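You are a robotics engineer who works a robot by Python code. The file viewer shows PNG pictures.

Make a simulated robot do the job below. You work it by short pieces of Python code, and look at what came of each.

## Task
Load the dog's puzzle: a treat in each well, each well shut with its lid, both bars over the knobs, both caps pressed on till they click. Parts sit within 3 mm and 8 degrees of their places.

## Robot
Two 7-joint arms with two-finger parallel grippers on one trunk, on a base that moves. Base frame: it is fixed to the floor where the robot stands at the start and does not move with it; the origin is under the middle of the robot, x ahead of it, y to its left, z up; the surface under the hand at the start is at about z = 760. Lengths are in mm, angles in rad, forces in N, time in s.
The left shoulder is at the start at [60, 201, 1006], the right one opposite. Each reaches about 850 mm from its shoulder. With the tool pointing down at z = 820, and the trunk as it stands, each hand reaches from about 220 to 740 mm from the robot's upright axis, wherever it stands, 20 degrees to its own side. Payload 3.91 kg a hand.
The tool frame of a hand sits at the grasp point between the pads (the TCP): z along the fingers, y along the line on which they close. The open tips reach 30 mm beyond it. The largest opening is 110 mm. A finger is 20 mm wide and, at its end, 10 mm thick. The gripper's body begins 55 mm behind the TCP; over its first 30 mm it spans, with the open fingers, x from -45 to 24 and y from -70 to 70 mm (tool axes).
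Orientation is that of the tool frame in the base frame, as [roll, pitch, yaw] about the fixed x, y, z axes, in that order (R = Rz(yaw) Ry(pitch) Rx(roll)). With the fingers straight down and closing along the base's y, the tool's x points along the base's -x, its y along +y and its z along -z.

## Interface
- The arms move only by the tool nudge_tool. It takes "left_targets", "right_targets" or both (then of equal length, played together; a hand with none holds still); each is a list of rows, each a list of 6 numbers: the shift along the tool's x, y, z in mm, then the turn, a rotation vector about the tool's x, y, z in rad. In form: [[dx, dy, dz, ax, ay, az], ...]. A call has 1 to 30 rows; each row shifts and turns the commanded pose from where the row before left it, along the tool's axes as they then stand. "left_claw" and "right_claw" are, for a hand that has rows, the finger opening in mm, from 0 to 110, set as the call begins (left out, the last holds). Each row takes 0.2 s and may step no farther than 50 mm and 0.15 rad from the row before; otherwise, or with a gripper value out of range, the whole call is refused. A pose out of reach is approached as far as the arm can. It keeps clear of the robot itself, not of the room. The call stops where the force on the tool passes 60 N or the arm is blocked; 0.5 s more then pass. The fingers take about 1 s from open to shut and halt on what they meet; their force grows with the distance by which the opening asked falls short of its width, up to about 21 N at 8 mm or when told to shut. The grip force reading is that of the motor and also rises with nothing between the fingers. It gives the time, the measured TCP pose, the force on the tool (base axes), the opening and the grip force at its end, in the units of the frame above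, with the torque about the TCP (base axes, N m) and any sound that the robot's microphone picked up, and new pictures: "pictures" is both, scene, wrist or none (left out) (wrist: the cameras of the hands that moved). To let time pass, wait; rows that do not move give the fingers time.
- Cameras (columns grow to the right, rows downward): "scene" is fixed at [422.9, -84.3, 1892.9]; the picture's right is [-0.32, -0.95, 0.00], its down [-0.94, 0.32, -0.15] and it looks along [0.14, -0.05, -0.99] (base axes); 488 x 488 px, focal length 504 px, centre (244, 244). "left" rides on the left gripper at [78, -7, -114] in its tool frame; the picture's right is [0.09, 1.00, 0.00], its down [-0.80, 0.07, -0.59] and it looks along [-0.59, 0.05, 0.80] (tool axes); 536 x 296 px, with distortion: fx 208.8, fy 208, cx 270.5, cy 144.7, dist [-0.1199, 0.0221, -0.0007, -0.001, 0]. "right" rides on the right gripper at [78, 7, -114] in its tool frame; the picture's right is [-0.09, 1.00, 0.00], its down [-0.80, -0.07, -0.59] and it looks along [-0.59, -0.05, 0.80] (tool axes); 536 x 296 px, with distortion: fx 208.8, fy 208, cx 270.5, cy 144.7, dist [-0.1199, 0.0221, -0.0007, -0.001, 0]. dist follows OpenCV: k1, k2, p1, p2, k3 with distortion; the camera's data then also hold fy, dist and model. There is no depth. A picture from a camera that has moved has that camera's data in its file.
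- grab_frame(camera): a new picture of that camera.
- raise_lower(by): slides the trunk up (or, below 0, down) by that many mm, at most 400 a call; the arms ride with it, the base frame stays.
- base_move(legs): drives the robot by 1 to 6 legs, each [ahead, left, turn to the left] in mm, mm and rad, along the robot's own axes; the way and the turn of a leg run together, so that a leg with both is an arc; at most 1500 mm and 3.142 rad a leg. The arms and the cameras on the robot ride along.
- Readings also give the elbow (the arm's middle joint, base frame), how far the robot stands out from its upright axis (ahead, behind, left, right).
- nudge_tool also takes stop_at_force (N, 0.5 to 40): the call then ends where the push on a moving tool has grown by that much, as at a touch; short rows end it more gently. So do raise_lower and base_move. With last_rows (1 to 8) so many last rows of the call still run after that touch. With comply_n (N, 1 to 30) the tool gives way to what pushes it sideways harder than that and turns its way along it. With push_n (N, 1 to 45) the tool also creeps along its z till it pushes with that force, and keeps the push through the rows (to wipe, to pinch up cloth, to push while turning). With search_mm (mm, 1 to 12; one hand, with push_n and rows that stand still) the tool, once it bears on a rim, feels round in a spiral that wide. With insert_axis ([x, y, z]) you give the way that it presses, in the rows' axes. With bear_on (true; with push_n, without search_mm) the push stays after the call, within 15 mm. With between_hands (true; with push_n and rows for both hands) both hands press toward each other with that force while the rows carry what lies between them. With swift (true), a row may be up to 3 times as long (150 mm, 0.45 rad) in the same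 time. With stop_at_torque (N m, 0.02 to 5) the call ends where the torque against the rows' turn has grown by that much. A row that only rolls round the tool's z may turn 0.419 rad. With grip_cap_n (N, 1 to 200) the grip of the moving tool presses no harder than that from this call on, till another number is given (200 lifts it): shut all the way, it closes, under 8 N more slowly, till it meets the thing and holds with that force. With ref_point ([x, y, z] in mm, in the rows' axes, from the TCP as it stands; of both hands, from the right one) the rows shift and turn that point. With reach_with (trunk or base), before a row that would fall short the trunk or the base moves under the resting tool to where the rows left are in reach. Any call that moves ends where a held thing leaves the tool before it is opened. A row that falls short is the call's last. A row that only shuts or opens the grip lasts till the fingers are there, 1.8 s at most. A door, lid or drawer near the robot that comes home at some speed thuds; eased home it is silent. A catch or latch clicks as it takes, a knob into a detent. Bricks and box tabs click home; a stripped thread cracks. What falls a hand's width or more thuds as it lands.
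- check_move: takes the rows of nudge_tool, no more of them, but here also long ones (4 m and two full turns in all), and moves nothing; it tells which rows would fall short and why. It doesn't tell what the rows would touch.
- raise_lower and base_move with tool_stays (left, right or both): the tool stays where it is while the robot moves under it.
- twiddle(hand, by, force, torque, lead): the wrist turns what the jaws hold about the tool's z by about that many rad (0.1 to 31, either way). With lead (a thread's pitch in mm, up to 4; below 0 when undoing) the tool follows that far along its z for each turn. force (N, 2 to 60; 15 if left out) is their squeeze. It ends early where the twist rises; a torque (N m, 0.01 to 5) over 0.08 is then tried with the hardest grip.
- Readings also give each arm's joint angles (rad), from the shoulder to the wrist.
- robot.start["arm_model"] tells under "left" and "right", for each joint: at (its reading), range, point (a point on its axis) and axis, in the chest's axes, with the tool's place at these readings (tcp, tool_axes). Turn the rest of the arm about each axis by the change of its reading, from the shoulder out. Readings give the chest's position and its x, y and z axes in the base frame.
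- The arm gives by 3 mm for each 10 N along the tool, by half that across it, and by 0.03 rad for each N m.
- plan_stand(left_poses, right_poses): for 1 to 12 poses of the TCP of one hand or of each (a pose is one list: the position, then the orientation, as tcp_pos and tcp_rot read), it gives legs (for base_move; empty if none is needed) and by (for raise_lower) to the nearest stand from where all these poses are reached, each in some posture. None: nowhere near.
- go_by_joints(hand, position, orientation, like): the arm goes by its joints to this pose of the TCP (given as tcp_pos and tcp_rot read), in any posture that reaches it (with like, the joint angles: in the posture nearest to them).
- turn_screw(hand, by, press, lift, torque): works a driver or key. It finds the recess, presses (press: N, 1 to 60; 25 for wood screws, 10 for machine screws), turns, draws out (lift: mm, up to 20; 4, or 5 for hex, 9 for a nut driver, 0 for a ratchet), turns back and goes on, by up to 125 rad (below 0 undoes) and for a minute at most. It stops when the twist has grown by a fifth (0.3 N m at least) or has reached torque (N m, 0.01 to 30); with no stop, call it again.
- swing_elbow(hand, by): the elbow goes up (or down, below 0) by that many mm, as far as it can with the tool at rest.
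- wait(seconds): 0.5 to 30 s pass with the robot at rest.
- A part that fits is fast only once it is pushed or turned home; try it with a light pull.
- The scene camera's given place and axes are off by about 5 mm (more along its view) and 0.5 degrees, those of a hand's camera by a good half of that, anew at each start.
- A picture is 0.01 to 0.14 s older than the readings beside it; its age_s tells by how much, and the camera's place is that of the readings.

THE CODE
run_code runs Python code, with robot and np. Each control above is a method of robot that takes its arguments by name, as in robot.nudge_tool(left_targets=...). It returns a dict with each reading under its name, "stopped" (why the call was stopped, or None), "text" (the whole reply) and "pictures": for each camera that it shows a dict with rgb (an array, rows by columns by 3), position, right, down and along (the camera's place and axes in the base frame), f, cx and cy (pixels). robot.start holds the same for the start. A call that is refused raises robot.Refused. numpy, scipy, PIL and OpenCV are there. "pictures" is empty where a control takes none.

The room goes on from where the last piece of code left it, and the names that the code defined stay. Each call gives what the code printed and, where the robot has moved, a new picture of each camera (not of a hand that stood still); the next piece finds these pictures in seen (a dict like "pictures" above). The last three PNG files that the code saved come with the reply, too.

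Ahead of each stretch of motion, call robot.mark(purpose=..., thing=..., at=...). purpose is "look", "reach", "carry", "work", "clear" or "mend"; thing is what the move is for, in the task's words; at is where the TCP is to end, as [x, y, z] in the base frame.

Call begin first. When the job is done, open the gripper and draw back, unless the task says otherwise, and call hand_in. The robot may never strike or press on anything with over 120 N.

Request:
begin()

```text
The code runs in /workdir/runs/start0.
t: 0.0
left_tcp_pos: [444.6, 28.1, 1106.3]
left_tcp_rot: [-3.14, -0.001, -3.141]
left_contact_force: [1.2, 0.7, 0.2]
left_ft_torque: [0.0, -0.01, 0.02]
left_finger_gap: 110.4
left_grasp_force: 0.1
left_joint angles: [-0.684, 0.532, -0.075, 1.265, -0.257, 1.557, 0.646]
left_elbow: [194.4, 197.5, 1316.5]
right_tcp_pos: [355.9, -266.4, 1012.8]
right_tcp_rot: [-3.141, 0.0, 3.141]
right_contact_force: [-0.3, 0.2, -1.0]
right_ft_torque: [0.02, 0.01, 0.01]
right_finger_gap: 110.0
right_grasp_force: 0.0
right_joint angles: [0.024, 0.014, 0.012, 1.943, -0.365, 1.203, 0.124]
right_elbow: [66.0, -317.6, 1321.2]
trunk travel left (down, up): [-450.0, 140.0]
robot x, y, heading: [2.9, 0.1, 0.002]
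stands out: [496.0, 287.0, 312.0, 364.0]
chest position: [1.1, 12.4, 1008.0]
chest axes: [[1.0, 0.0, -0.0014], [0.0, 0.9999, -0.0126], [0.0014, 0.0126, 0.9999]]
at 0 s; pictures: scene, right, left
```

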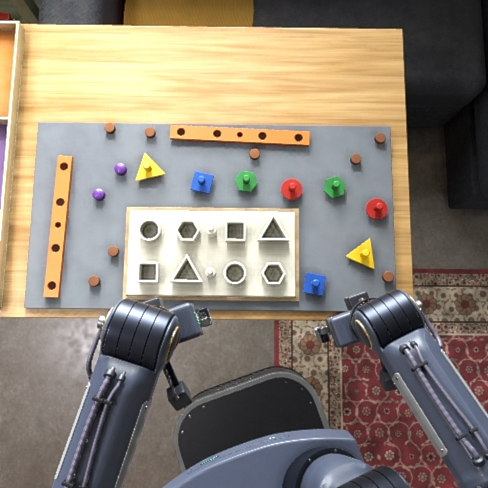

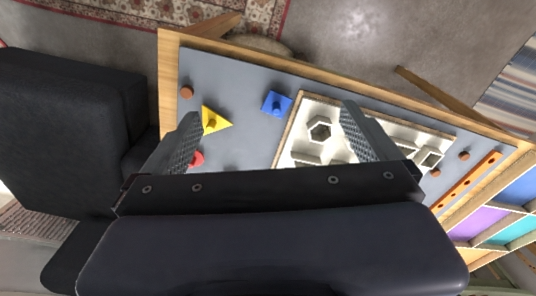

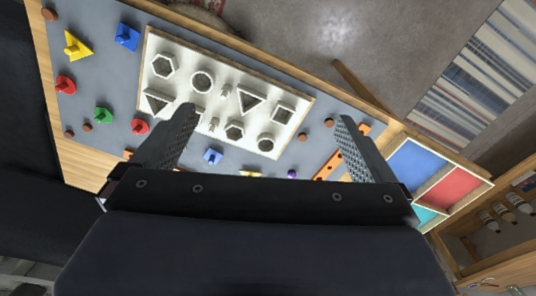

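```python
import cv2, numpy as np
from PIL import Image
S=robot.start
print(S.keys())
for k,p in S['pictures'].items():
    print(k,{kk:(vv if kk!='rgb' else vv.shape) for kk,vv in p.items()})
print(S['arm_model'])
def up(img,box,s,name):
    x0,y0,x1,y1=box
    im=cv2.resize(img[y0:y1,x0:x1],None,fx=s,fy=s,interpolation=cv2.INTER_CUBIC)
    Image.fromarray(im).save(name)
up(S['pictures']['scene']['rgb'],(10,110,410,320),4,'scene_up.png')
up(S['pictures']['left']['rgb'],(0,0,536,296),3,'left_up.png')
up(S['pictures']['right']['rgb'],(0,0,536,296),3,'right_up.png')
```

```text
dict_keys(['stopped', 'text', 't', 'left_tcp_pos', 'left_tcp_rot', 'left_contact_force', 'left_ft_torque', 'left_finger_gap', 'left_grasp_force', 'left_joint angles', 'left_elbow', 'right_tcp_pos', 'right_tcp_rot', 'right_contact_force', 'right_ft_torque', 'right_finger_gap', 'right_grasp_force', 'right_joint angles', 'right_elbow', 'trunk travel left (down, up)', 'robot x, y, heading', 'stands out', 'chest position', 'chest axes', 'pictures', 'arm_model'])
scene {'position': array([ 422.9,  -84.3, 1892.9]), 'right': array([-0.3232, -0.9463,  0.    ]), 'down': array([-0.9355,  0.3195, -0.1505]), 'along': array([ 0.1425, -0.0487, -0.9886]), 'f': 504.4, 'cx': 244.0, 'cy': 244.0, 'age_s': 0.118, 'rgb': (488, 488, 3)}
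right {'position': array([ 277.6, -258.1, 1126. ]), 'right': array([ 0.0867,  0.9963, -0.0012]), 'down': array([ 0.8011, -0.0691,  0.5946]), 'along': array([ 0.5922, -0.0526, -0.804 ]), 'f': 208.8, 'cx': 270.5, 'cy': 144.7, 'fy': 208.0, 'dist': array([-0.1199,  0.0221, -0.0007, -0.001 ,  0.    ]), 'model': 'radial', 'age_s': 0.12, 'rgb': (296, 536, 3)}
left {'position': array([ 366.8,   21. , 1219.9]), 'right': array([-0.0896,  0.996 , -0.0015]), 'down': array([0.8012, 0.073 , 0.594 ]), 'along': array([ 0.5917,  0.052 , -0.8045]), 'f': 208.8, 'cx': 270.5, 'cy': 144.7, 'fy': 208.0, 'dist': array([-0.1199,  0.0221, -0.0007, -0.001 ,  0.    ]), 'model': 'radial', 'age_s': 0.136, 'rgb': (296, 536, 3)}
{'left': {'at': [-0.68347, 0.53267, -0.07487, 1.26589, -0.25587, 1.55736, 0.64577], 'range': [[-2.25147, 2.25147], [-1.46608, 2.05949], [-2.56563, 2.56563], [0.03491, 2.6529], [-2.86234, 2.86234], [-2.00713, 2.00713], [-3.00197, 3.00197]], 'point': [[58.8, 135.5, -151.1], [58.5, 188.7, 0.8], [98.3, 187.0, 94.0], [191.2, 182.8, 311.6], [271.0, 122.8, 309.0], [440.4, -4.7, 303.5], [440.6, -3.0, 233.5]], 'axis': [[-0.0014, 0.331, 0.9436], [0.6318, 0.7317, -0.2558], [-0.3925, 0.0174, -0.9196], [0.58, 0.7806, -0.2328], [-0.7987, 0.6012, 0.0259], [0.6017, 0.7985, 0.0209], [-0.0027, -0.0242, 0.9997]], 'slides': [False, False, False, False, False, False, False], 'tcp': [441.0, 0.2, 98.6], 'tool_axes': [[-1.0, -0.0002, -0.0027], [-0.0002, 0.9997, 0.0242], [0.0027, 0.0242, -0.9997]]}, 'right': {'at': [0.02513, 0.01449, 0.01222, 1.9422, -0.3653, 1.20183, 0.12322], 'range': [[-2.25147, 2.25147], [-1.46608, 2.05949], [-2.56563, 2.56563], [0.03491, 2.6529], [-2.86234, 2.86234], [-2.00713, 2.00713], [-3.00197, 3.00197]], 'point': [[58.8, -157.0, -154.8], [58.6, -214.1, -4.3], [59.9, -250.1, 90.5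], [63.0, -334.1, 311.6], [155.5, -321.8, 276.2], [352.2, -295.9, 200.9], [352.4, -294.3, 131.0]], 'axis': [[0.0013, 0.3547, -0.935], [0.0246, 0.9347, 0.3546], [0.0131, -0.355, 0.9348], [0.0125, 0.9348, 0.3549], [0.9269, 0.1223, -0.3548], [-0.1223, 0.9922, 0.0224], [0.0035, 0.023, -0.9997]], 'slides': [False, False, False, False, False, False, False], 'tcp': [352.9, -291.2, -4.0], 'tool_axes': [[-1.0, 0.0006, -0.0034], [0.0005, 0.9997, 0.023], [0.0035, 0.023, -0.9997]]}}
at 0 s; pictures: scene_up.png, left_up.png, right_up.png
```

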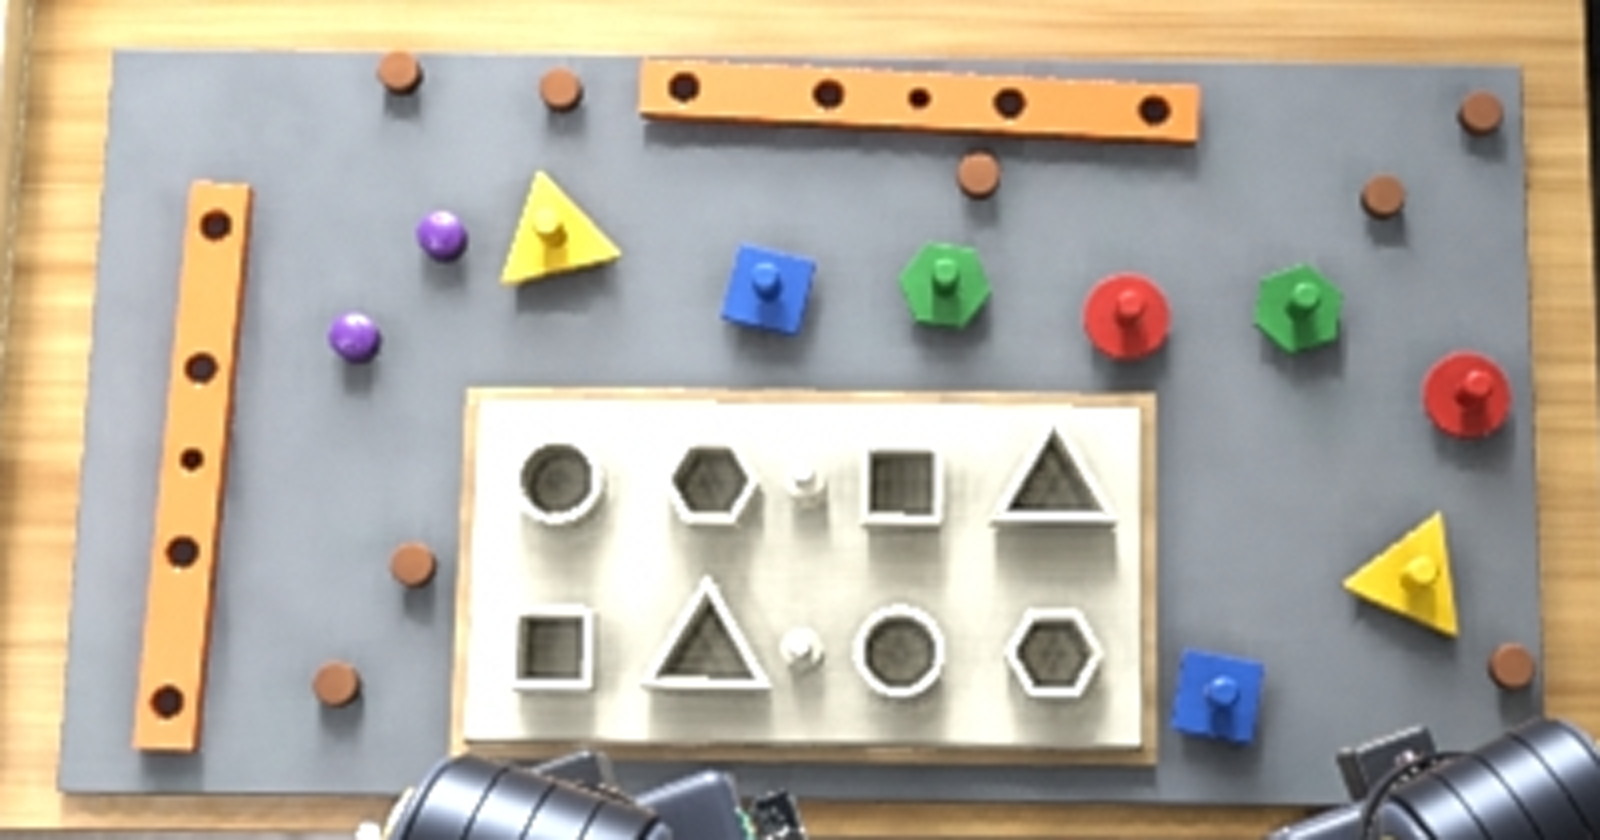

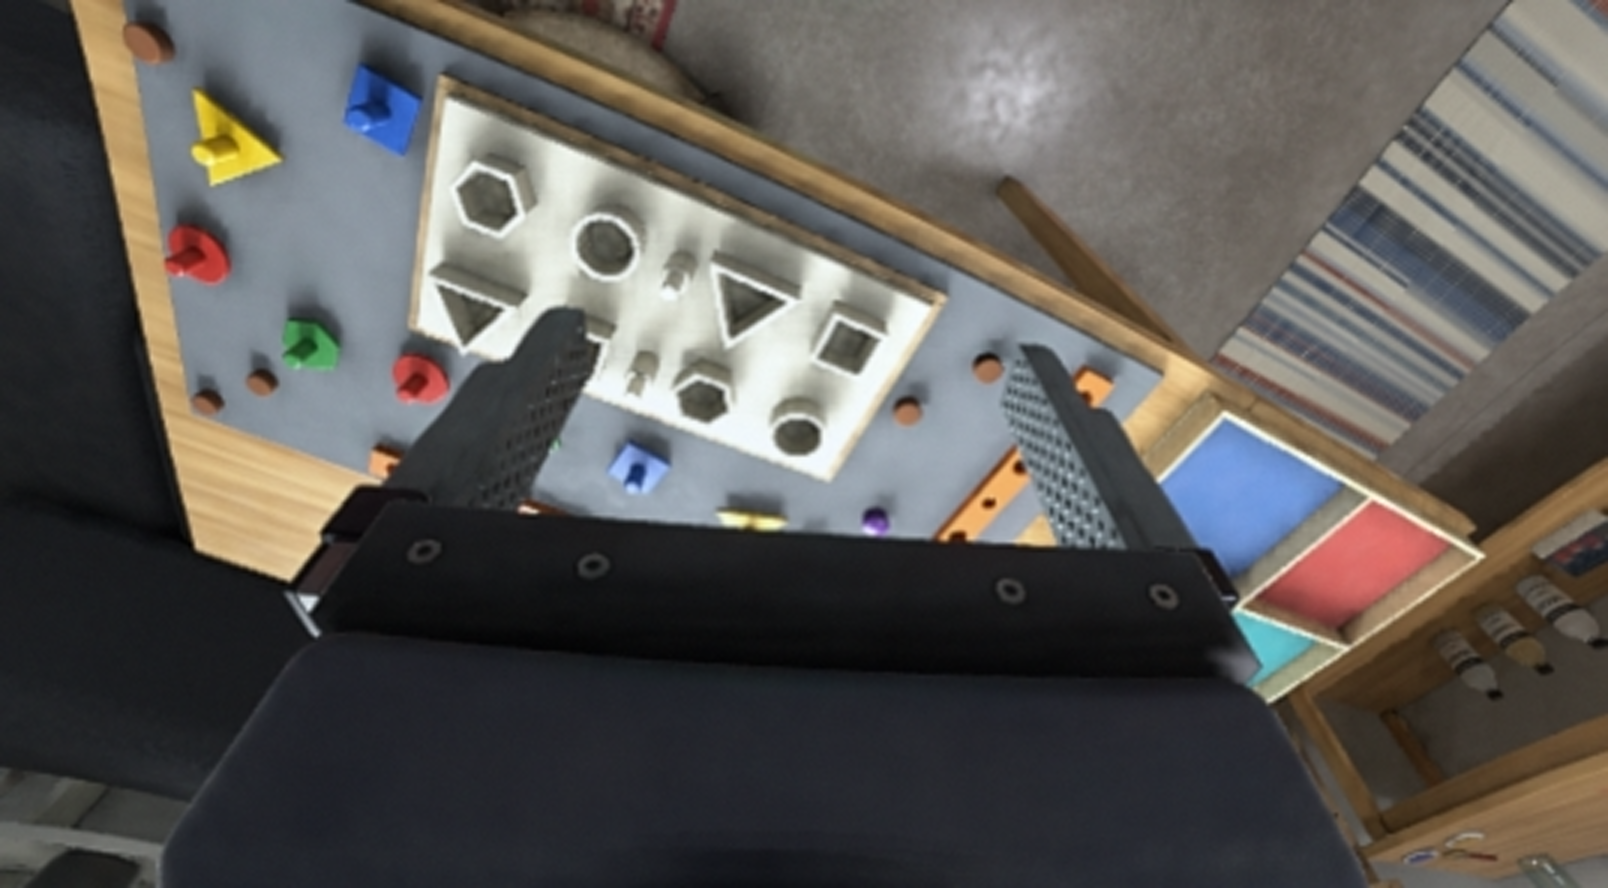

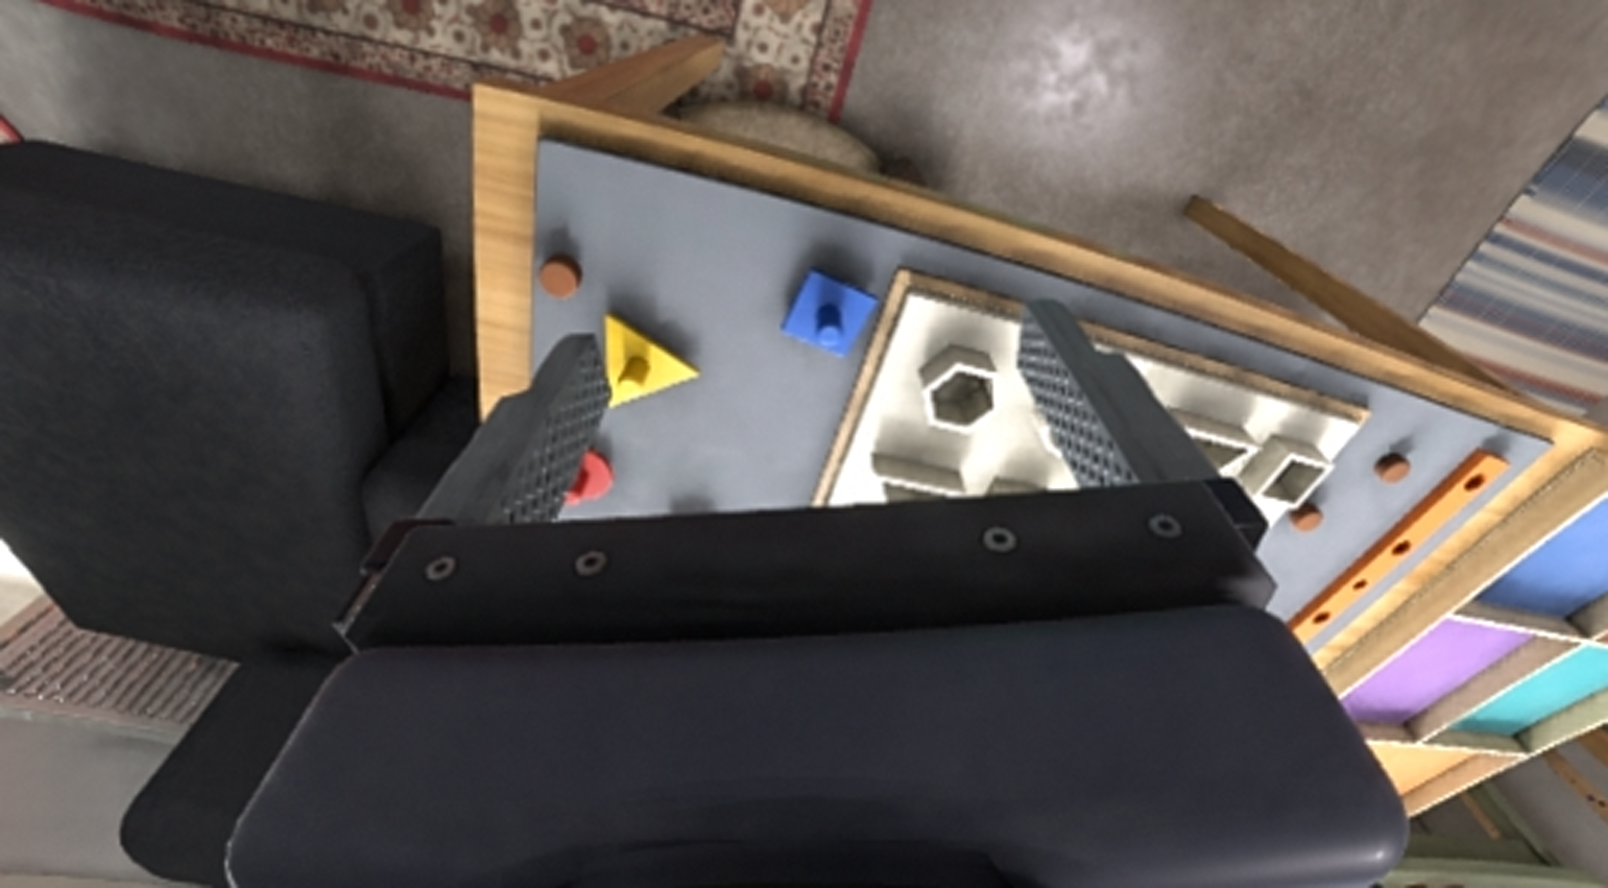

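```python
from scipy.spatial.transform import Rotation as Rot
from scipy.optimize import least_squares
def camR(c): return np.stack([c['right'],c['down'],c['along']],1).astype(float)
def K_of(c): return np.array([[c['f'],0,c['cx']],[0,c.get('fy',c['f']),c['cy']],[0,0,1.]])
def proj(c,P):
    P=np.atleast_2d(np.asarray(P,float)); R=camR(c)
    q=(P-c['position'])@R
    x=q[:,0]/q[:,2]; y=q[:,1]/q[:,2]
    if 'dist' in c:
        k1,k2,p1,p2,k3=c['dist']; r2=x*x+y*y; rad=1+k1*r2+k2*r2*r2+k3*r2**3
        x,y=x*rad+2*p1*x*y+p2*(r2+2*x*x), y*rad+p1*(r2+2*y*y)+2*p2*x*y
    return np.stack([c['f']*x+c['cx'],c.get('fy',c['f'])*y+c['cy']],1)
def rays(c,uv):
    uv=np.atleast_2d(np.asarray(uv,float))
    if 'dist' in c:
        n=cv2.undistortPointsIter(uv.reshape(-1,1,2),K_of(c),np.array(c['dist']),None,None,(cv2.TERM_CRITERIA_COUNT|cv2.TERM_CRITERIA_EPS,50,1e-9)).reshape(-1,2)
    else: n=(uv-[c['cx'],c['cy']])/c['f']
    d=np.c_[n,np.ones(len(n))]@camR(c).T
    return d/np.linalg.norm(d,axis=1,keepdims=True)
def onz(c,uv,z):
    d=rays(c,uv); t=(z-c['position'][2])/d[:,2]
    return c['position']+d*t[:,None]
def tri(obs):
    A=np.zeros((3,3));b=np.zeros(3)
    for c,uv in obs:
        d=rays(c,uv)[0];M=np.eye(3)-np.outer(d,d);A+=M;b+=M@c['position']
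    P=np.linalg.solve(A,b)
    return P,[np.round(proj(c,P)[0]-uv,1) for c,uv in obs]
P0=S['pictures']; sc=P0['scene']; L0=P0['left']; R0=P0['right']
su=lambda x,y:np.array([(x+.5)/4-.5+10,(y+.5)/4-.5+110])
wu=lambda x,y:np.array([(x+.5)/3-.5,(y+.5)/3-.5])
feats={'treatR':[(sc,su(1511,665)),(L0,wu(146,42)),(R0,wu(560,277))],
'hexnear':[(sc,su(1054,651)),(L0,wu(488,200)),(R0,wu(958,396))],
'sqnear':[(sc,su(553,647)),(L0,wu(848,343)),(R0,wu(1296,480))],
'cirfar':[(sc,su(560,482)),(L0,wu(797,434))],
'boardNR':[(sc,su(1157,764)),(L0,wu(441,74)),(R0,wu(902,268))],
'matNR':[(sc,su(1545,800)),(R0,wu(540,139))],
'blueknob':[(sc,su(1223,689)),(L0,wu(362,116)),(R0,wu(829,330))],
'treatL':[(sc,su(336,683)),(L0,wu(987,369)),(R0,wu(1393,468))],
'postnear':[(sc,su(799,645)),(L0,wu(671,287))],
'barhole':[(sc,su(166,701)),(R0,wu(1474,482))],
'cap':[(sc,su(354,336)),(L0,wu(876,522))],
}
for k,o in feats.items():
    P,r=tri(o);print(k,np.round(P,1),r)
up(sc['rgb'],(115,195,315,310),8,'a.png')
up(L0['rgb'],(30,0,330,175),5,'b.png')
```

```text
treatR [ 408.  -420.   777.4] [array([2.2, 1.8]), array([2.1, 1.1]), array([1. , 1.9])]
hexnear [ 498.5 -184.1  798.9] [array([3. , 0.2]), array([2.4, 0.3]), array([1.1, 1. ])]
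sqnear [589.1  73.1 800.7] [array([ 2.8, -0.1]), array([2.6, 1.2]), array([-0.2, -0.1])]
cirfar [674.5  41.4 804.1] [array([ 3. , -0.4]), array([2.5, 0.8])]
boardNR [ 422.5 -216.9  772.5] [array([2. , 0.7]), array([1.8, 0.2]), array([0.5, 1.5])]
matNR [ 333.4 -421.9  738. ] [array([1.5, 0.3]), array([1.9, 0.7])]
blueknob [ 447.3 -262.4  798. ] [array([2.6, 1.3]), array([2.4, 0.9]), array([0.7, 1.6])]
treatL [617.5 197.7 766.7] [array([ 2.8, -1.7]), array([2.7, 0.2]), array([ 0.1, -0.3])]
postnear [541.7 -53.5 833.4] [array([2.6, 0.8]), array([2.3, 1.8])]
barhole [640.2 294.6 767.4] [array([ 0.6, -1.8]), array([ 1.5, -1. ])]
cap [803.7 131.3 767. ] [array([ 3.2, -1. ]), array([2.5, 0.4])]
at 0 s; pictures: a.png, b.png
```

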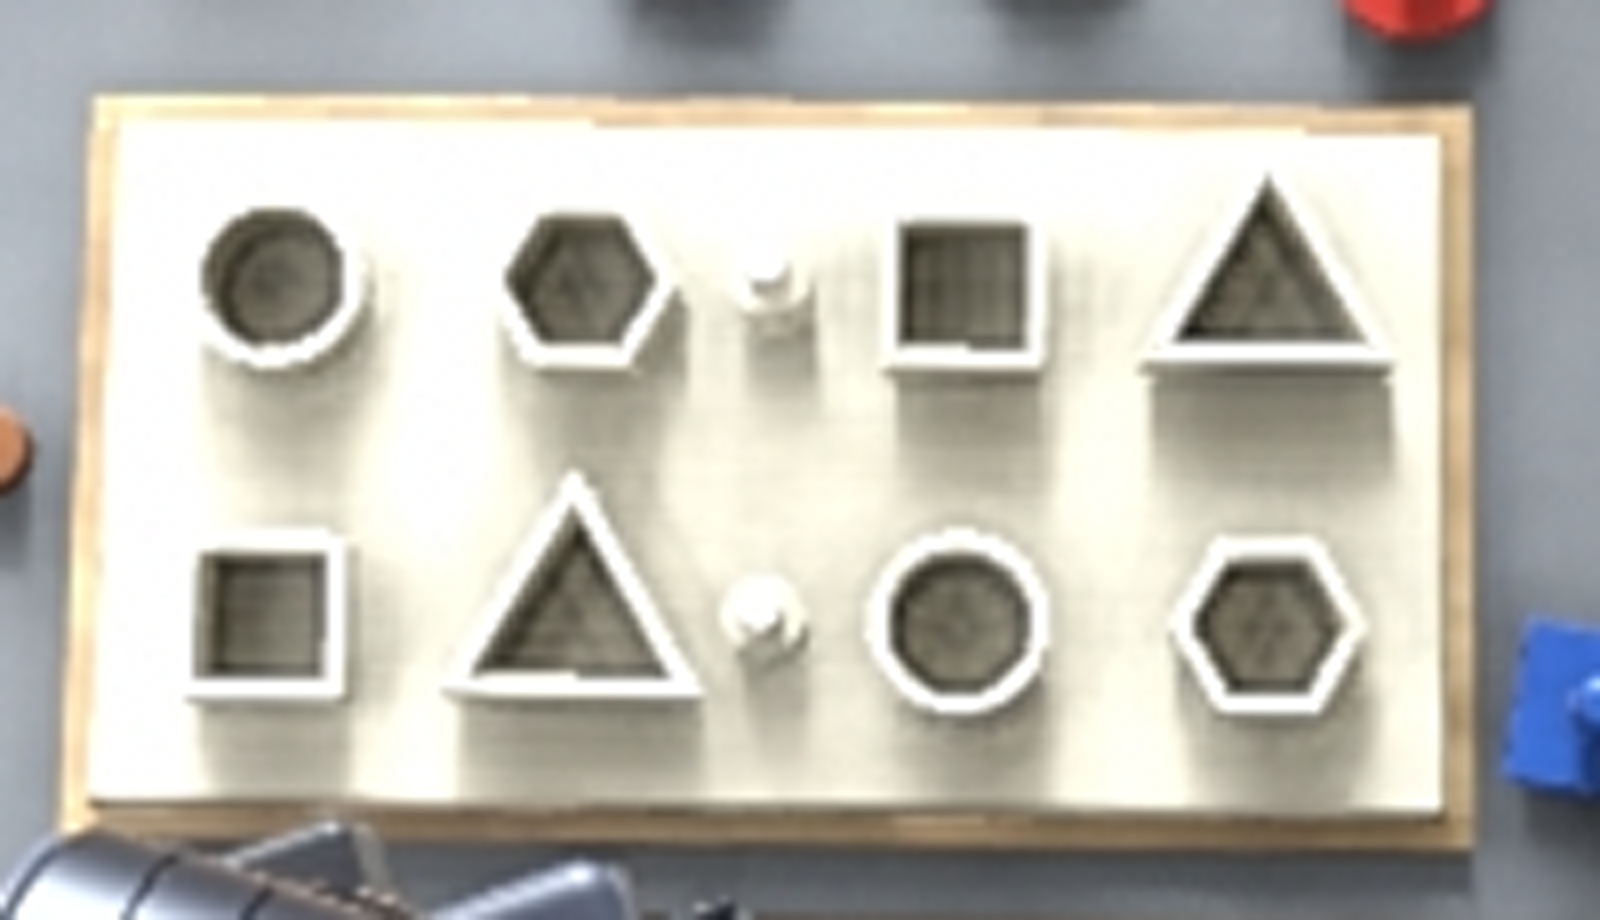

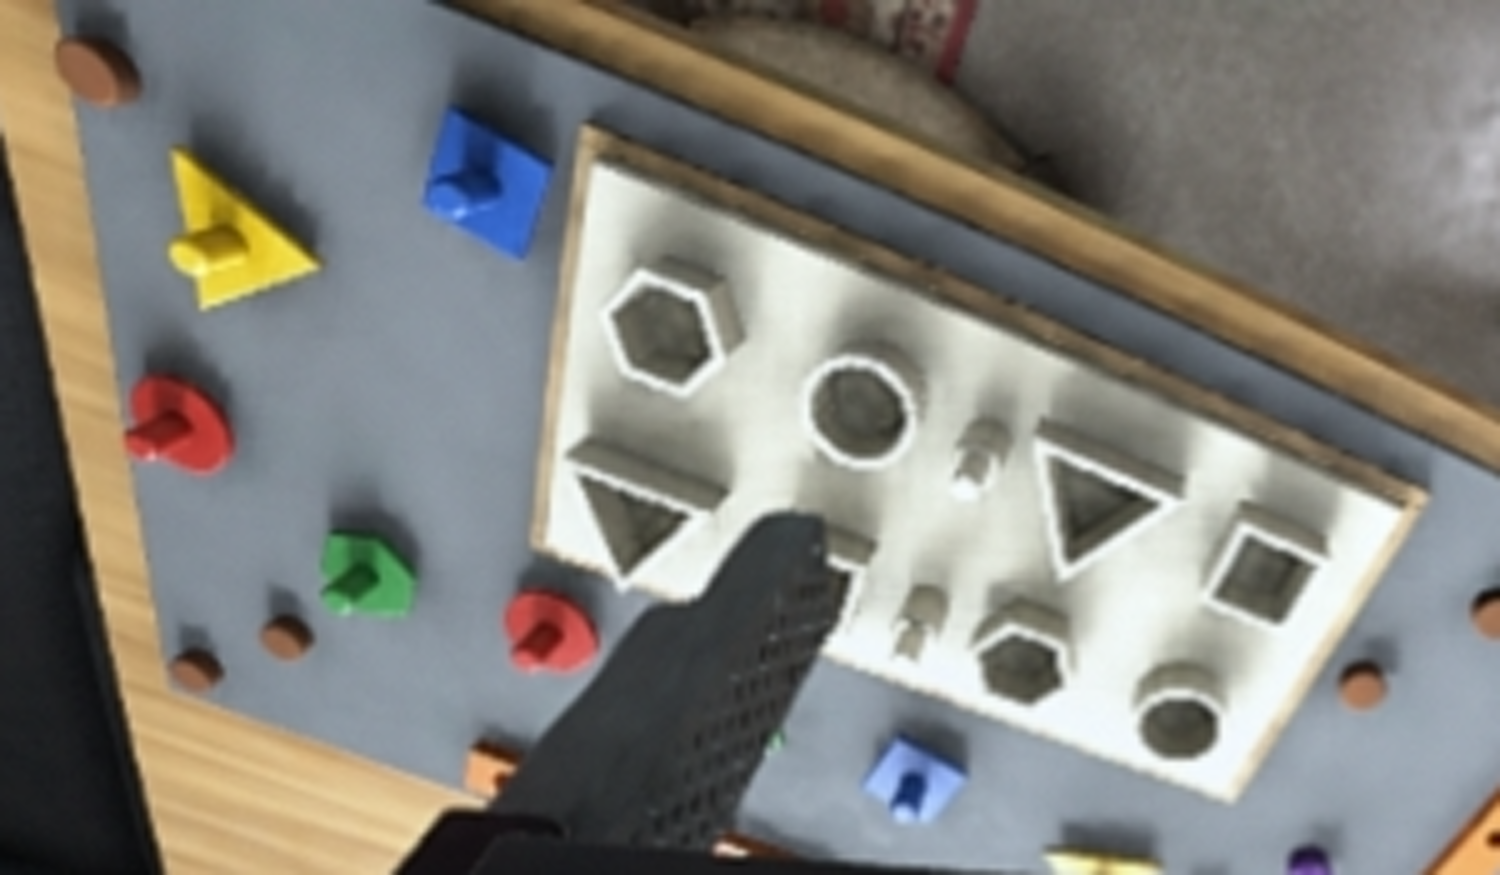

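```python
def adj(c,p):
    c2=dict(c); R=Rot.from_rotvec(p[3:6]).as_matrix()@camR(c)
    c2['position']=np.array(c['position'])+p[:3]; c2['right'],c2['down'],c2['along']=R[:,0],R[:,1],R[:,2]
    return c2
feats.pop('matNR',None)
names=list(feats)
def res(x):
    cams={id(sc):adj(sc,x[0:6]),id(L0):adj(L0,x[6:12]),id(R0):adj(R0,x[12:18])}
    r=[]
    for i,k in enumerate(names):
        for c,uv in feats[k]: r+=list((proj(cams[id(c)],x[18+3*i:21+3*i])[0]-uv)/0.4)
    r+=list(x[0:6]/[4,4,8,.007,.007,.007])+list(x[6:12]/[2,2,2,.004,.004,.004])+list(x[12:18]/[2,2,2,.004,.004,.004])
    return np.array(r)
x0=np.r_[np.zeros(18),np.concatenate([tri(feats[k])[0] for k in names])]
o=least_squares(res,x0); x=o.x
print(np.round(x[:18],4), np.sqrt(np.mean(o.fun**2)))
for i,k in enumerate(names): print(k,np.round(x[18+3*i:21+3*i],1))
sc1=adj(sc,x[:6])
parts={'t1':(399,73,775),'t2':(560,90,775),'t3':(978,175,775),'t4':(1382,196,775),'t5':(1481,113,775),'t6':(1511,665,775),'t7':(412,565,775),'t8':(336,683,775),
'triL':(546,221,798),'sqF':(766,273,798),'hexA':(945,269,798),'cirA':(1130,302,798),'hexB':(1305,294,798),'cirB':(1476,382,798),'triR':(1423,570,798),'sqN':(1223,689,798),
'cap1':(441,235,775),'cap2':(354,336,775),'barF':(918,97,770),'barL':(191,458,770),
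'wCirF':(560,482,800),'wHexF':(713,484,800),'wSqF':(902,485,800),'wTriF':(1053,489,800),'wSqN':(553,647,800),'wTriN':(706,653,800),'wCirN':(899,650,800),'wHexN':(1054,651,800),
'edgeL':(0,828,760),'edgeR':(1200,835,760)}
th=np.radians(-19.4); A=np.array([np.cos(th),np.sin(th)]); Lf=np.array([-np.sin(th),np.cos(th)])
PP={}
for k,(a,b,z) in parts.items():
    P=onz(sc1,su(a,b),z)[0];PP[k]=P;print(k,np.round(P,1),'table ahead/left',np.round([P[:2]@A,P[:2]@Lf]))
for z in (200,300,400): print(onz(sc1,[[250,372],[180,420],[325,420]],z)[:,:2]@np.c_[A,Lf])
up(sc['rgb'],(100,280,400,488),4,'a.png')
```

```text
[-1.5274e+00 -1.5321e+00 -6.4127e+00 -5.1000e-03  1.6000e-03 -1.1300e-02
 -1.7720e-01  1.4425e+00  3.7480e-01  2.4000e-03  9.0000e-04  3.0000e-04
  5.5910e-01 -1.0595e+00  2.6000e-02 -1.5000e-03 -3.0000e-04  2.6000e-03] 0.5826486266421363
treatR [ 406.2 -423.2  774.7]
hexnear [ 496.9 -186.4  798.3]
sqnear [586.5  69.3 803.2]
cirfar [672.3  37.4 803.8]
boardNR [ 421.3 -219.1  770.4]
blueknob [ 445.7 -264.7  796.8]
treatL [614.2 192.  770.5]
postnear [542.3 -57.3 823.2]
barhole [635.7 282.4 772.6]
cap [799.  125.4 770.5]
t1 [938.   54.3 775. ] table ahead/left [867. 363.]
t2 [897.5 -30.1 775. ] table ahead/left [857. 270.]
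t3 [ 769.5 -240.1  775. ] table ahead/left [806.  29.]
t4 [ 680.9 -454.1  775. ] table ahead/left [ 793. -202.]
t5 [ 708.2 -526.2  775. ] table ahead/left [ 843. -261.]
t6 [ 406.4 -423.2  775. ] table ahead/left [ 524. -264.]
t7 [661.8 132.3 775. ] table ahead/left [580. 345.]
t8 [613.1 191.1 775. ] table ahead/left [515. 384.]
triL [ 8.173e+02 -3.000e-01  7.980e+02] table ahead/left [771. 271.]
sqF [ 748.1 -106.5  798. ] table ahead/left [741. 148.]
hexA [ 717.1 -201.2  798. ] table ahead/left [743.  48.]
cirA [ 665.1 -291.9  798. ] table ahead/left [724. -54.]
hexB [ 637.  -385.4  798. ] table ahead/left [ 729. -152.]
cirB [ 558.7 -456.6  798. ] table ahead/left [ 679. -245.]
triR [ 470.9 -390.3  798. ] table ahead/left [ 574. -212.]
sqN [ 446.6 -264.5  798. ] table ahead/left [ 509. -101.]
cap1 [837.7  60.4 775. ] table ahead/left [770. 335.]
cap2 [797.6 124.3 775. ] table ahead/left [711. 382.]
barF [ 826.8 -223.8  770. ] table ahead/left [854.  64.]
barL [762.3 232.2 770. ] table ahead/left [642. 472.]
wCirF [673.3  37.6 800. ] table ahead/left [623. 259.]
wHexF [644.4 -40.8 800. ] table ahead/left [621. 176.]
wSqF [ 609.5 -138.   800. ] table ahead/left [621.  72.]
wTriF [ 579.9 -215.2  800. ] table ahead/left [618. -10.]
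wSqN [588.4  69.  800. ] table ahead/left [532. 261.]
wTriN [557.8  -7.8 800. ] table ahead/left [529. 178.]
wCirN [ 524.6 -106.5  800. ] table ahead/left [530.  74.]
wHexN [ 496.2 -185.3  800. ] table ahead/left [530. -10.]
edgeL [600.8 392.5 760. ] table ahead/left [436. 570.]
edgeR [ 376.2 -230.2  760. ] table ahead/left [431. -92.]
[[ 261.52139304   30.74067015]
 [ 112.03461363  255.95147424]
 [ 110.7113304  -209.78030773]]
[[ 271.27165338   32.41659184]
 [ 130.64866928  244.27355636]
 [ 129.40384992 -193.84273211]]
[[ 281.02191372   34.09251352]
 [ 149.26272493  232.59563848]
 [ 148.09636945 -177.90515649]]
at 0 s; pictures: a.png
```

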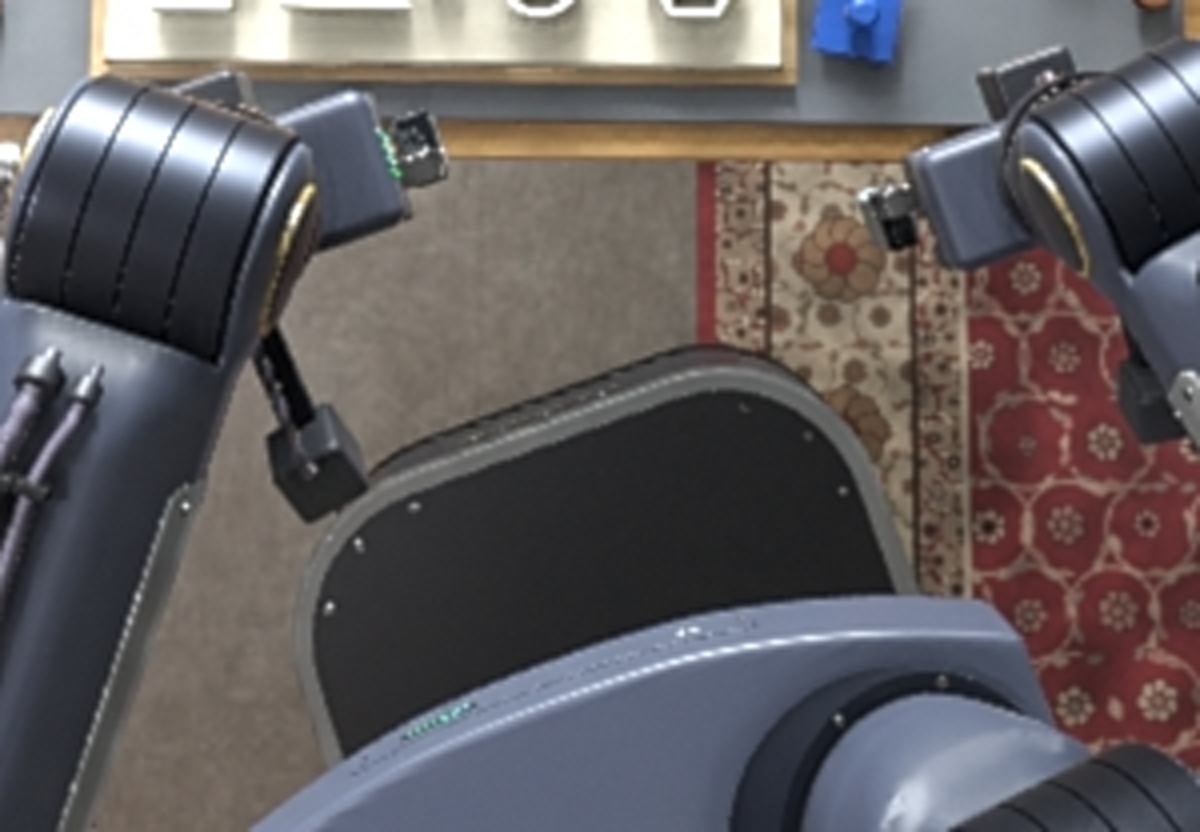

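```python
T2=np.c_[A,Lf]
for z in (0,100,200):
    print(z,'bed R',np.round(onz(R0,[wu(680,117),wu(760,102),wu(850,135),wu(880,170)],z)[:,:2]@T2).tolist(),'bed L',np.round(onz(L0,[wu(510,12),wu(600,20),wu(700,85)],z)[:,:2]@T2).tolist())
print('legs',onz(R0,[wu(718,55),wu(1190,207)],0)[:,:2]@T2,onz(L0,[wu(1005,182)],0)[:,:2]@T2)
print('apron',[np.round(onz(R0,[wu(900,195)],z)[:,:2]@T2) for z in (700,740)])
def pose(k,z=790,yaw=np.pi+th): return [float(PP[k][0]),float(PP[k][1]),z,np.pi,0,float(yaw)]
r=robot.plan_stand(left_poses=[pose(k) for k in ['t1','t2','t8','barL','cap1','wSqN','wHexF','wTriN']],right_poses=[pose(k) for k in ['t3','t5','t6','barF','sqN','wHexN','wCirN','wSqF']])
print(r)
```

```text
0 bed R [[568.0, -324.0], [514.0, -199.0], [528.0, -41.0], [570.0, 25.0]] bed L [[555.0, -329.0], [509.0, -179.0], [541.0, 14.0]]
100 bed R [[549.0, -308.0], [499.0, -194.0], [512.0, -51.0], [550.0, 10.0]] bed L [[537.0, -290.0], [495.0, -153.0], [525.0, 25.0]]
200 bed R [[529.0, -293.0], [484.0, -190.0], [496.0, -60.0], [531.0, -6.0]] bed L [[519.0, -252.0], [481.0, -126.0], [508.0, 35.0]]
legs [[ 460.03750224 -278.73527584]
 [ 470.42780196  600.1202796 ]] [[457.9605675 598.1353345]]
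apron [array([[444., -66.]]), array([[435., -74.]])]
{'stopped': None, 'text': 'legs: None\nby: None', 'legs': None, 'by': None, 'pictures': {}}
at 0 s; pictures: scene
```

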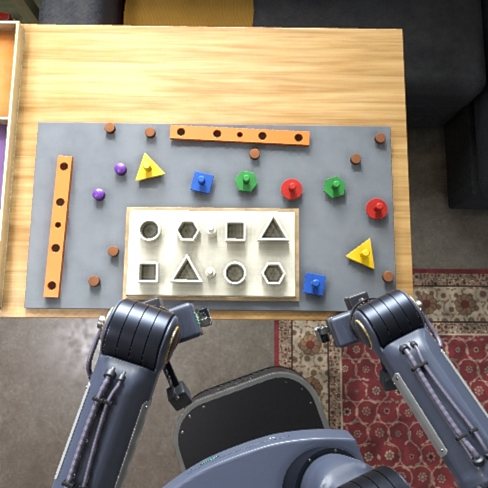

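```python
AM=S['arm_model']
def fk(side,q):
    m=AM[side]; R=np.eye(3); t=np.zeros(3); pts=[]
    for i in range(7):
        a=np.array(m['axis'][i]);a=a/np.linalg.norm(a);p=np.array(m['point'][i])
        pts.append(R@p+t)
        Ri=Rot.from_rotvec(a*(q[i]-m['at'][i])).as_matrix()
        t=R@(p-Ri@p)+t; R=R@Ri
    return R@np.array(m['tcp'])+t, R@np.array(m['tool_axes']).T, pts
def ik(side,p,Rt,q0=None,w=0.5):
    m=AM[side]; rg=np.array(m['range']); q0=np.array(m['at']) if q0 is None else np.array(q0)
    def f(q):
        pp,RR,_=fk(side,q)
        return np.r_[pp-p,200*Rot.from_matrix(Rt.T@RR).as_rotvec(),w*(q-q0)]
    o=least_squares(f,np.clip(q0,rg[:,0]+.06,rg[:,1]-.06),bounds=(rg[:,0]+.05,rg[:,1]-.05))
    return o.x,np.linalg.norm(o.fun[:6])
def Rdown(yaw): return Rot.from_euler('xyz',[np.pi,0,np.pi+yaw]).as_matrix()
for z in (150,250,350): print(z,np.round(onz(sc1,[[100+450/4,280+438/4],[100+660/4,280+352/4],[100+298/4,280+620/4],[100+900/4,280+545/4]],z)).tolist())
for ah,le in [(170,115),(200,115)]:
  print('stand',ah,le)
  for side,ks in (('left',['t1','t2','t8','barL','cap1','triL','sqF','barF','wSqN','wHexF','wTriN','wCirN','wTriF']),('right',['t3','t5','t6','barF','sqN','sqF','hexA','wHexN','wCirN','wSqF','wCirF','wHexF','wTriN'])):
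    out=[]
    for k in ks:
        p=np.r_[PP[k][:2]@T2-[ah,le],790-1008]
        q,e=ik(side,p,Rdown(0)); out.append((k,round(e,1),round(q[3],2)))
    print(side,out)
```

```text
150 [[240.0, 80.0, 150.0], [247.0, -109.0, 150.0], [145.0, 245.0, 150.0], [34.0, -243.0, 150.0]]
250 [[251.0, 70.0, 250.0], [257.0, -108.0, 250.0], [161.0, 226.0, 250.0], [57.0, -234.0, 250.0]]
350 [[261.0, 61.0, 350.0], [268.0, -106.0, 350.0], [177.0, 207.0, 350.0], [79.0, -225.0, 350.0]]
stand 170 115
left [('t1', np.float64(0.0), np.float64(0.33)), ('t2', np.float64(0.0), np.float64(0.51)), ('t8', np.float64(0.0), np.float64(2.19)), ('barL', np.float64(0.0), np.float64(1.63)), ('cap1', np.float64(0.0), np.float64(1.17)), ('triL', np.float64(0.0), np.float64(1.16)), ('sqF', np.float64(0.0), np.float64(1.21)), ('barF', np.float64(14.6), np.float64(0.08)), ('wSqN', np.float64(0.0), np.float64(2.16)), ('wHexF', np.float64(0.0), np.float64(1.76)), ('wTriN', np.float64(0.0), np.float64(2.09)), ('wCirN', np.float64(0.0), np.float64(1.9)), ('wTriF', np.float64(0.0), np.float64(1.38))]
right [('t3', np.float64(0.0), np.float64(0.86)), ('t5', np.float64(0.0), np.float64(0.43)), ('t6', np.float64(0.0), np.float64(2.05)), ('barF', np.float64(0.0), np.float64(0.21)), ('sqN', np.float64(0.0), np.float64(2.25)), ('sqF', np.float64(0.0), np.float64(1.01)), ('hexA', np.float64(0.0), np.float64(1.21)), ('wHexN', np.float64(0.0), np.float64(2.14)), ('wCirN', np.float64(0.0), np.float64(2.01)), ('wSqF', np.float64(0.0), np.float64(1.71)), ('wCirF', np.float64(0.0), np.float64(1.22)), ('wHexF', np.float64(0.0), np.float64(1.48)), ('wTriN', np.float64(0.0), np.float64(1.78))]
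stand 200 115
left [('t1', np.float64(0.0), np.float64(0.7)), ('t2', np.float64(0.0), np.float64(0.8)), ('t8', np.float64(0.0), np.float64(2.29)), ('barL', np.float64(0.0), np.float64(1.74)), ('cap1', np.float64(0.0), np.float64(1.33)), ('triL', np.float64(0.0), np.float64(1.32)), ('sqF', np.float64(0.0), np.float64(1.35)), ('barF', np.float64(0.0), np.float64(0.31)), ('wSqN', np.float64(0.0), np.float64(2.26)), ('wHexF', np.float64(0.0), np.float64(1.88)), ('wTriN', np.float64(0.0), np.float64(2.19)), ('wCirN', np.float64(0.0), np.float64(1.98)), ('wTriF', np.float64(0.0), np.float64(1.49))]
right [('t3', np.float64(0.0), np.float64(1.05)), ('t5', np.float64(0.0), np.float64(0.74)), ('t6', np.float64(0.0), np.float64(2.14)), ('barF', np.float64(0.0), np.float64(0.64)), ('sqN', np.float64(0.0), np.float64(2.35)), ('sqF', np.float64(0.0), np.float64(1.17)), ('hexA', np.float64(0.0), np.float64(1.35)), ('wHexN', np.float64(0.0), np.float64(2.24)), ('wCirN', np.float64(0.0), np.float64(2.11)), ('wSqF', np.float64(0.0), np.float64(1.81)), ('wCirF', np.float64(0.0), np.float64(1.33)), ('wHexF', np.float64(0.0), np.float64(1.59)), ('wTriN', np.float64(0.0), np.float64(1.87))]
at 0 s; pictures: none, as the robot has not moved
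```

```python
def grab(cam,n=1):
    ps=[robot.grab_frame(camera=cam)['pictures'][cam] for _ in range(n)]
    c=dict(ps[-1]); c['rgb']=np.mean([p['rgb'].astype(np.float32) for p in ps],0)
    return c
SC0=grab('scene',6)
LOG=[]  # wrist views with the tool pose
def Rof(r,side): return Rot.from_euler('xyz',r[side+'_tcp_rot']).as_matrix()
def logview(side,r,tag,n=3):
    c=grab(side,n); c.update(side=side,tag=tag,tp=np.array(r[side+'_tcp_pos'],float),tR=Rof(r,side),gap=r[side+'_finger_gap'])
    LOG.append(c); return c
logview('left',S,'start');logview('right',S,'start')
D=195*A+120*Lf-np.array([2.9,0.1]); dth=th-0.002
a=-(0.002+dth/2); leg=np.array([[np.cos(a),-np.sin(a)],[np.sin(a),np.cos(a)]])@D/(np.sin(dth/2)/(dth/2))
endL=(195+442)*A+(120+28)*Lf
robot.mark(purpose='reach',thing='the treats and the puzzle',at=[float(endL[0]),float(endL[1]),1106.0])
r=robot.base_move(legs=[[float(leg[0]),float(leg[1]),float(dth)]]); last=r
print(r['text'])
```

```text
t: 2.0
left_tcp_pos: [647.0, -71.5, 1106.4]
left_tcp_rot: [-3.142, -0.002, 2.802]
left_contact_force: [-0.2, 0.7, 0.6]
left_ft_torque: [-0.03, -0.03, -0.04]
left_finger_gap: 110.4
left_grasp_force: 0.1
left_joint angles: [-0.667, 0.506, -0.077, 1.288, -0.251, 1.55, 0.627]
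left_elbow: [465.6, 180.3, 1318.9]
right_tcp_pos: [465.6, -320.4, 1011.6]
right_tcp_rot: [-3.139, 0.002, 2.801]
right_contact_force: [0.8, 0.2, 0.2]
right_ft_torque: [-0.03, 0.0, -0.01]
right_finger_gap: 110.0
right_grasp_force: 0.0
right_joint angles: [0.003, 0.01, 0.033, 1.948, -0.375, 1.216, 0.166]
right_elbow: [172.3, -270.8, 1321.8]
trunk travel left (down, up): [-450.0, 140.0]
robot x, y, heading: [221.6, 47.9, -0.341]
stands out: [497.0, 287.0, 302.0, 378.0]
chest position: [224.3, 50.7, 1005.6]
chest axes: [[0.9427, -0.3336, -0.0025], [0.3336, 0.9427, -0.003], [0.0033, 0.002, 1.0]]
at 2 s; pictures: scene, right, left
```

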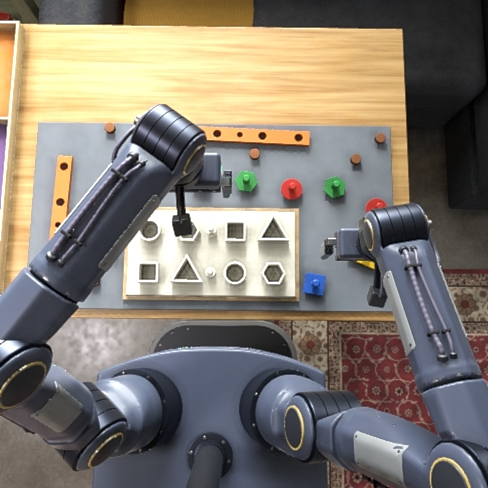

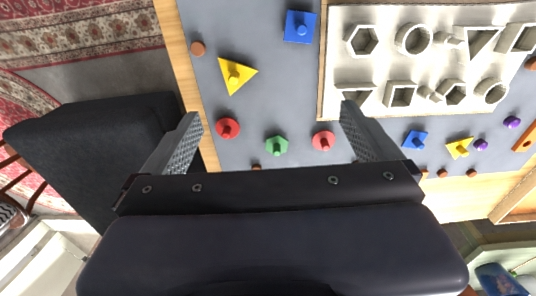

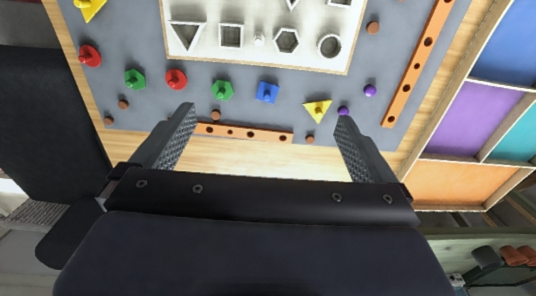

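```python
L1=logview('left',last,'stand');R1=logview('right',last,'stand')
def u8(a): return np.clip(a,0,255).astype(np.uint8)
def show(c,box=None,s=3,name='a.png',grid=0,pts=None):
    img=u8(c['rgb']); H,W=img.shape[:2]
    x0,y0,x1,y1=box or (0,0,W,H)
    im=cv2.resize(img[y0:y1,x0:x1],None,fx=s,fy=s,interpolation=cv2.INTER_CUBIC)
    if pts is not None:
        for u,v in pts:
            if np.isfinite(u) and abs(u)<2000 and abs(v)<2000: cv2.circle(im,(int(round(((u-x0+.5)*s-.5)*16)),int(round(((v-y0+.5)*s-.5)*16))),14,(255,0,255),-1,cv2.LINE_AA,4)
    Image.fromarray(im).save(name)
show(R1,(180,0,536,185),5,'a.png'); show(L1,(60,0,460,155),4,'b.png')
```

```text
at 2 s; pictures: a.png, b.png
```

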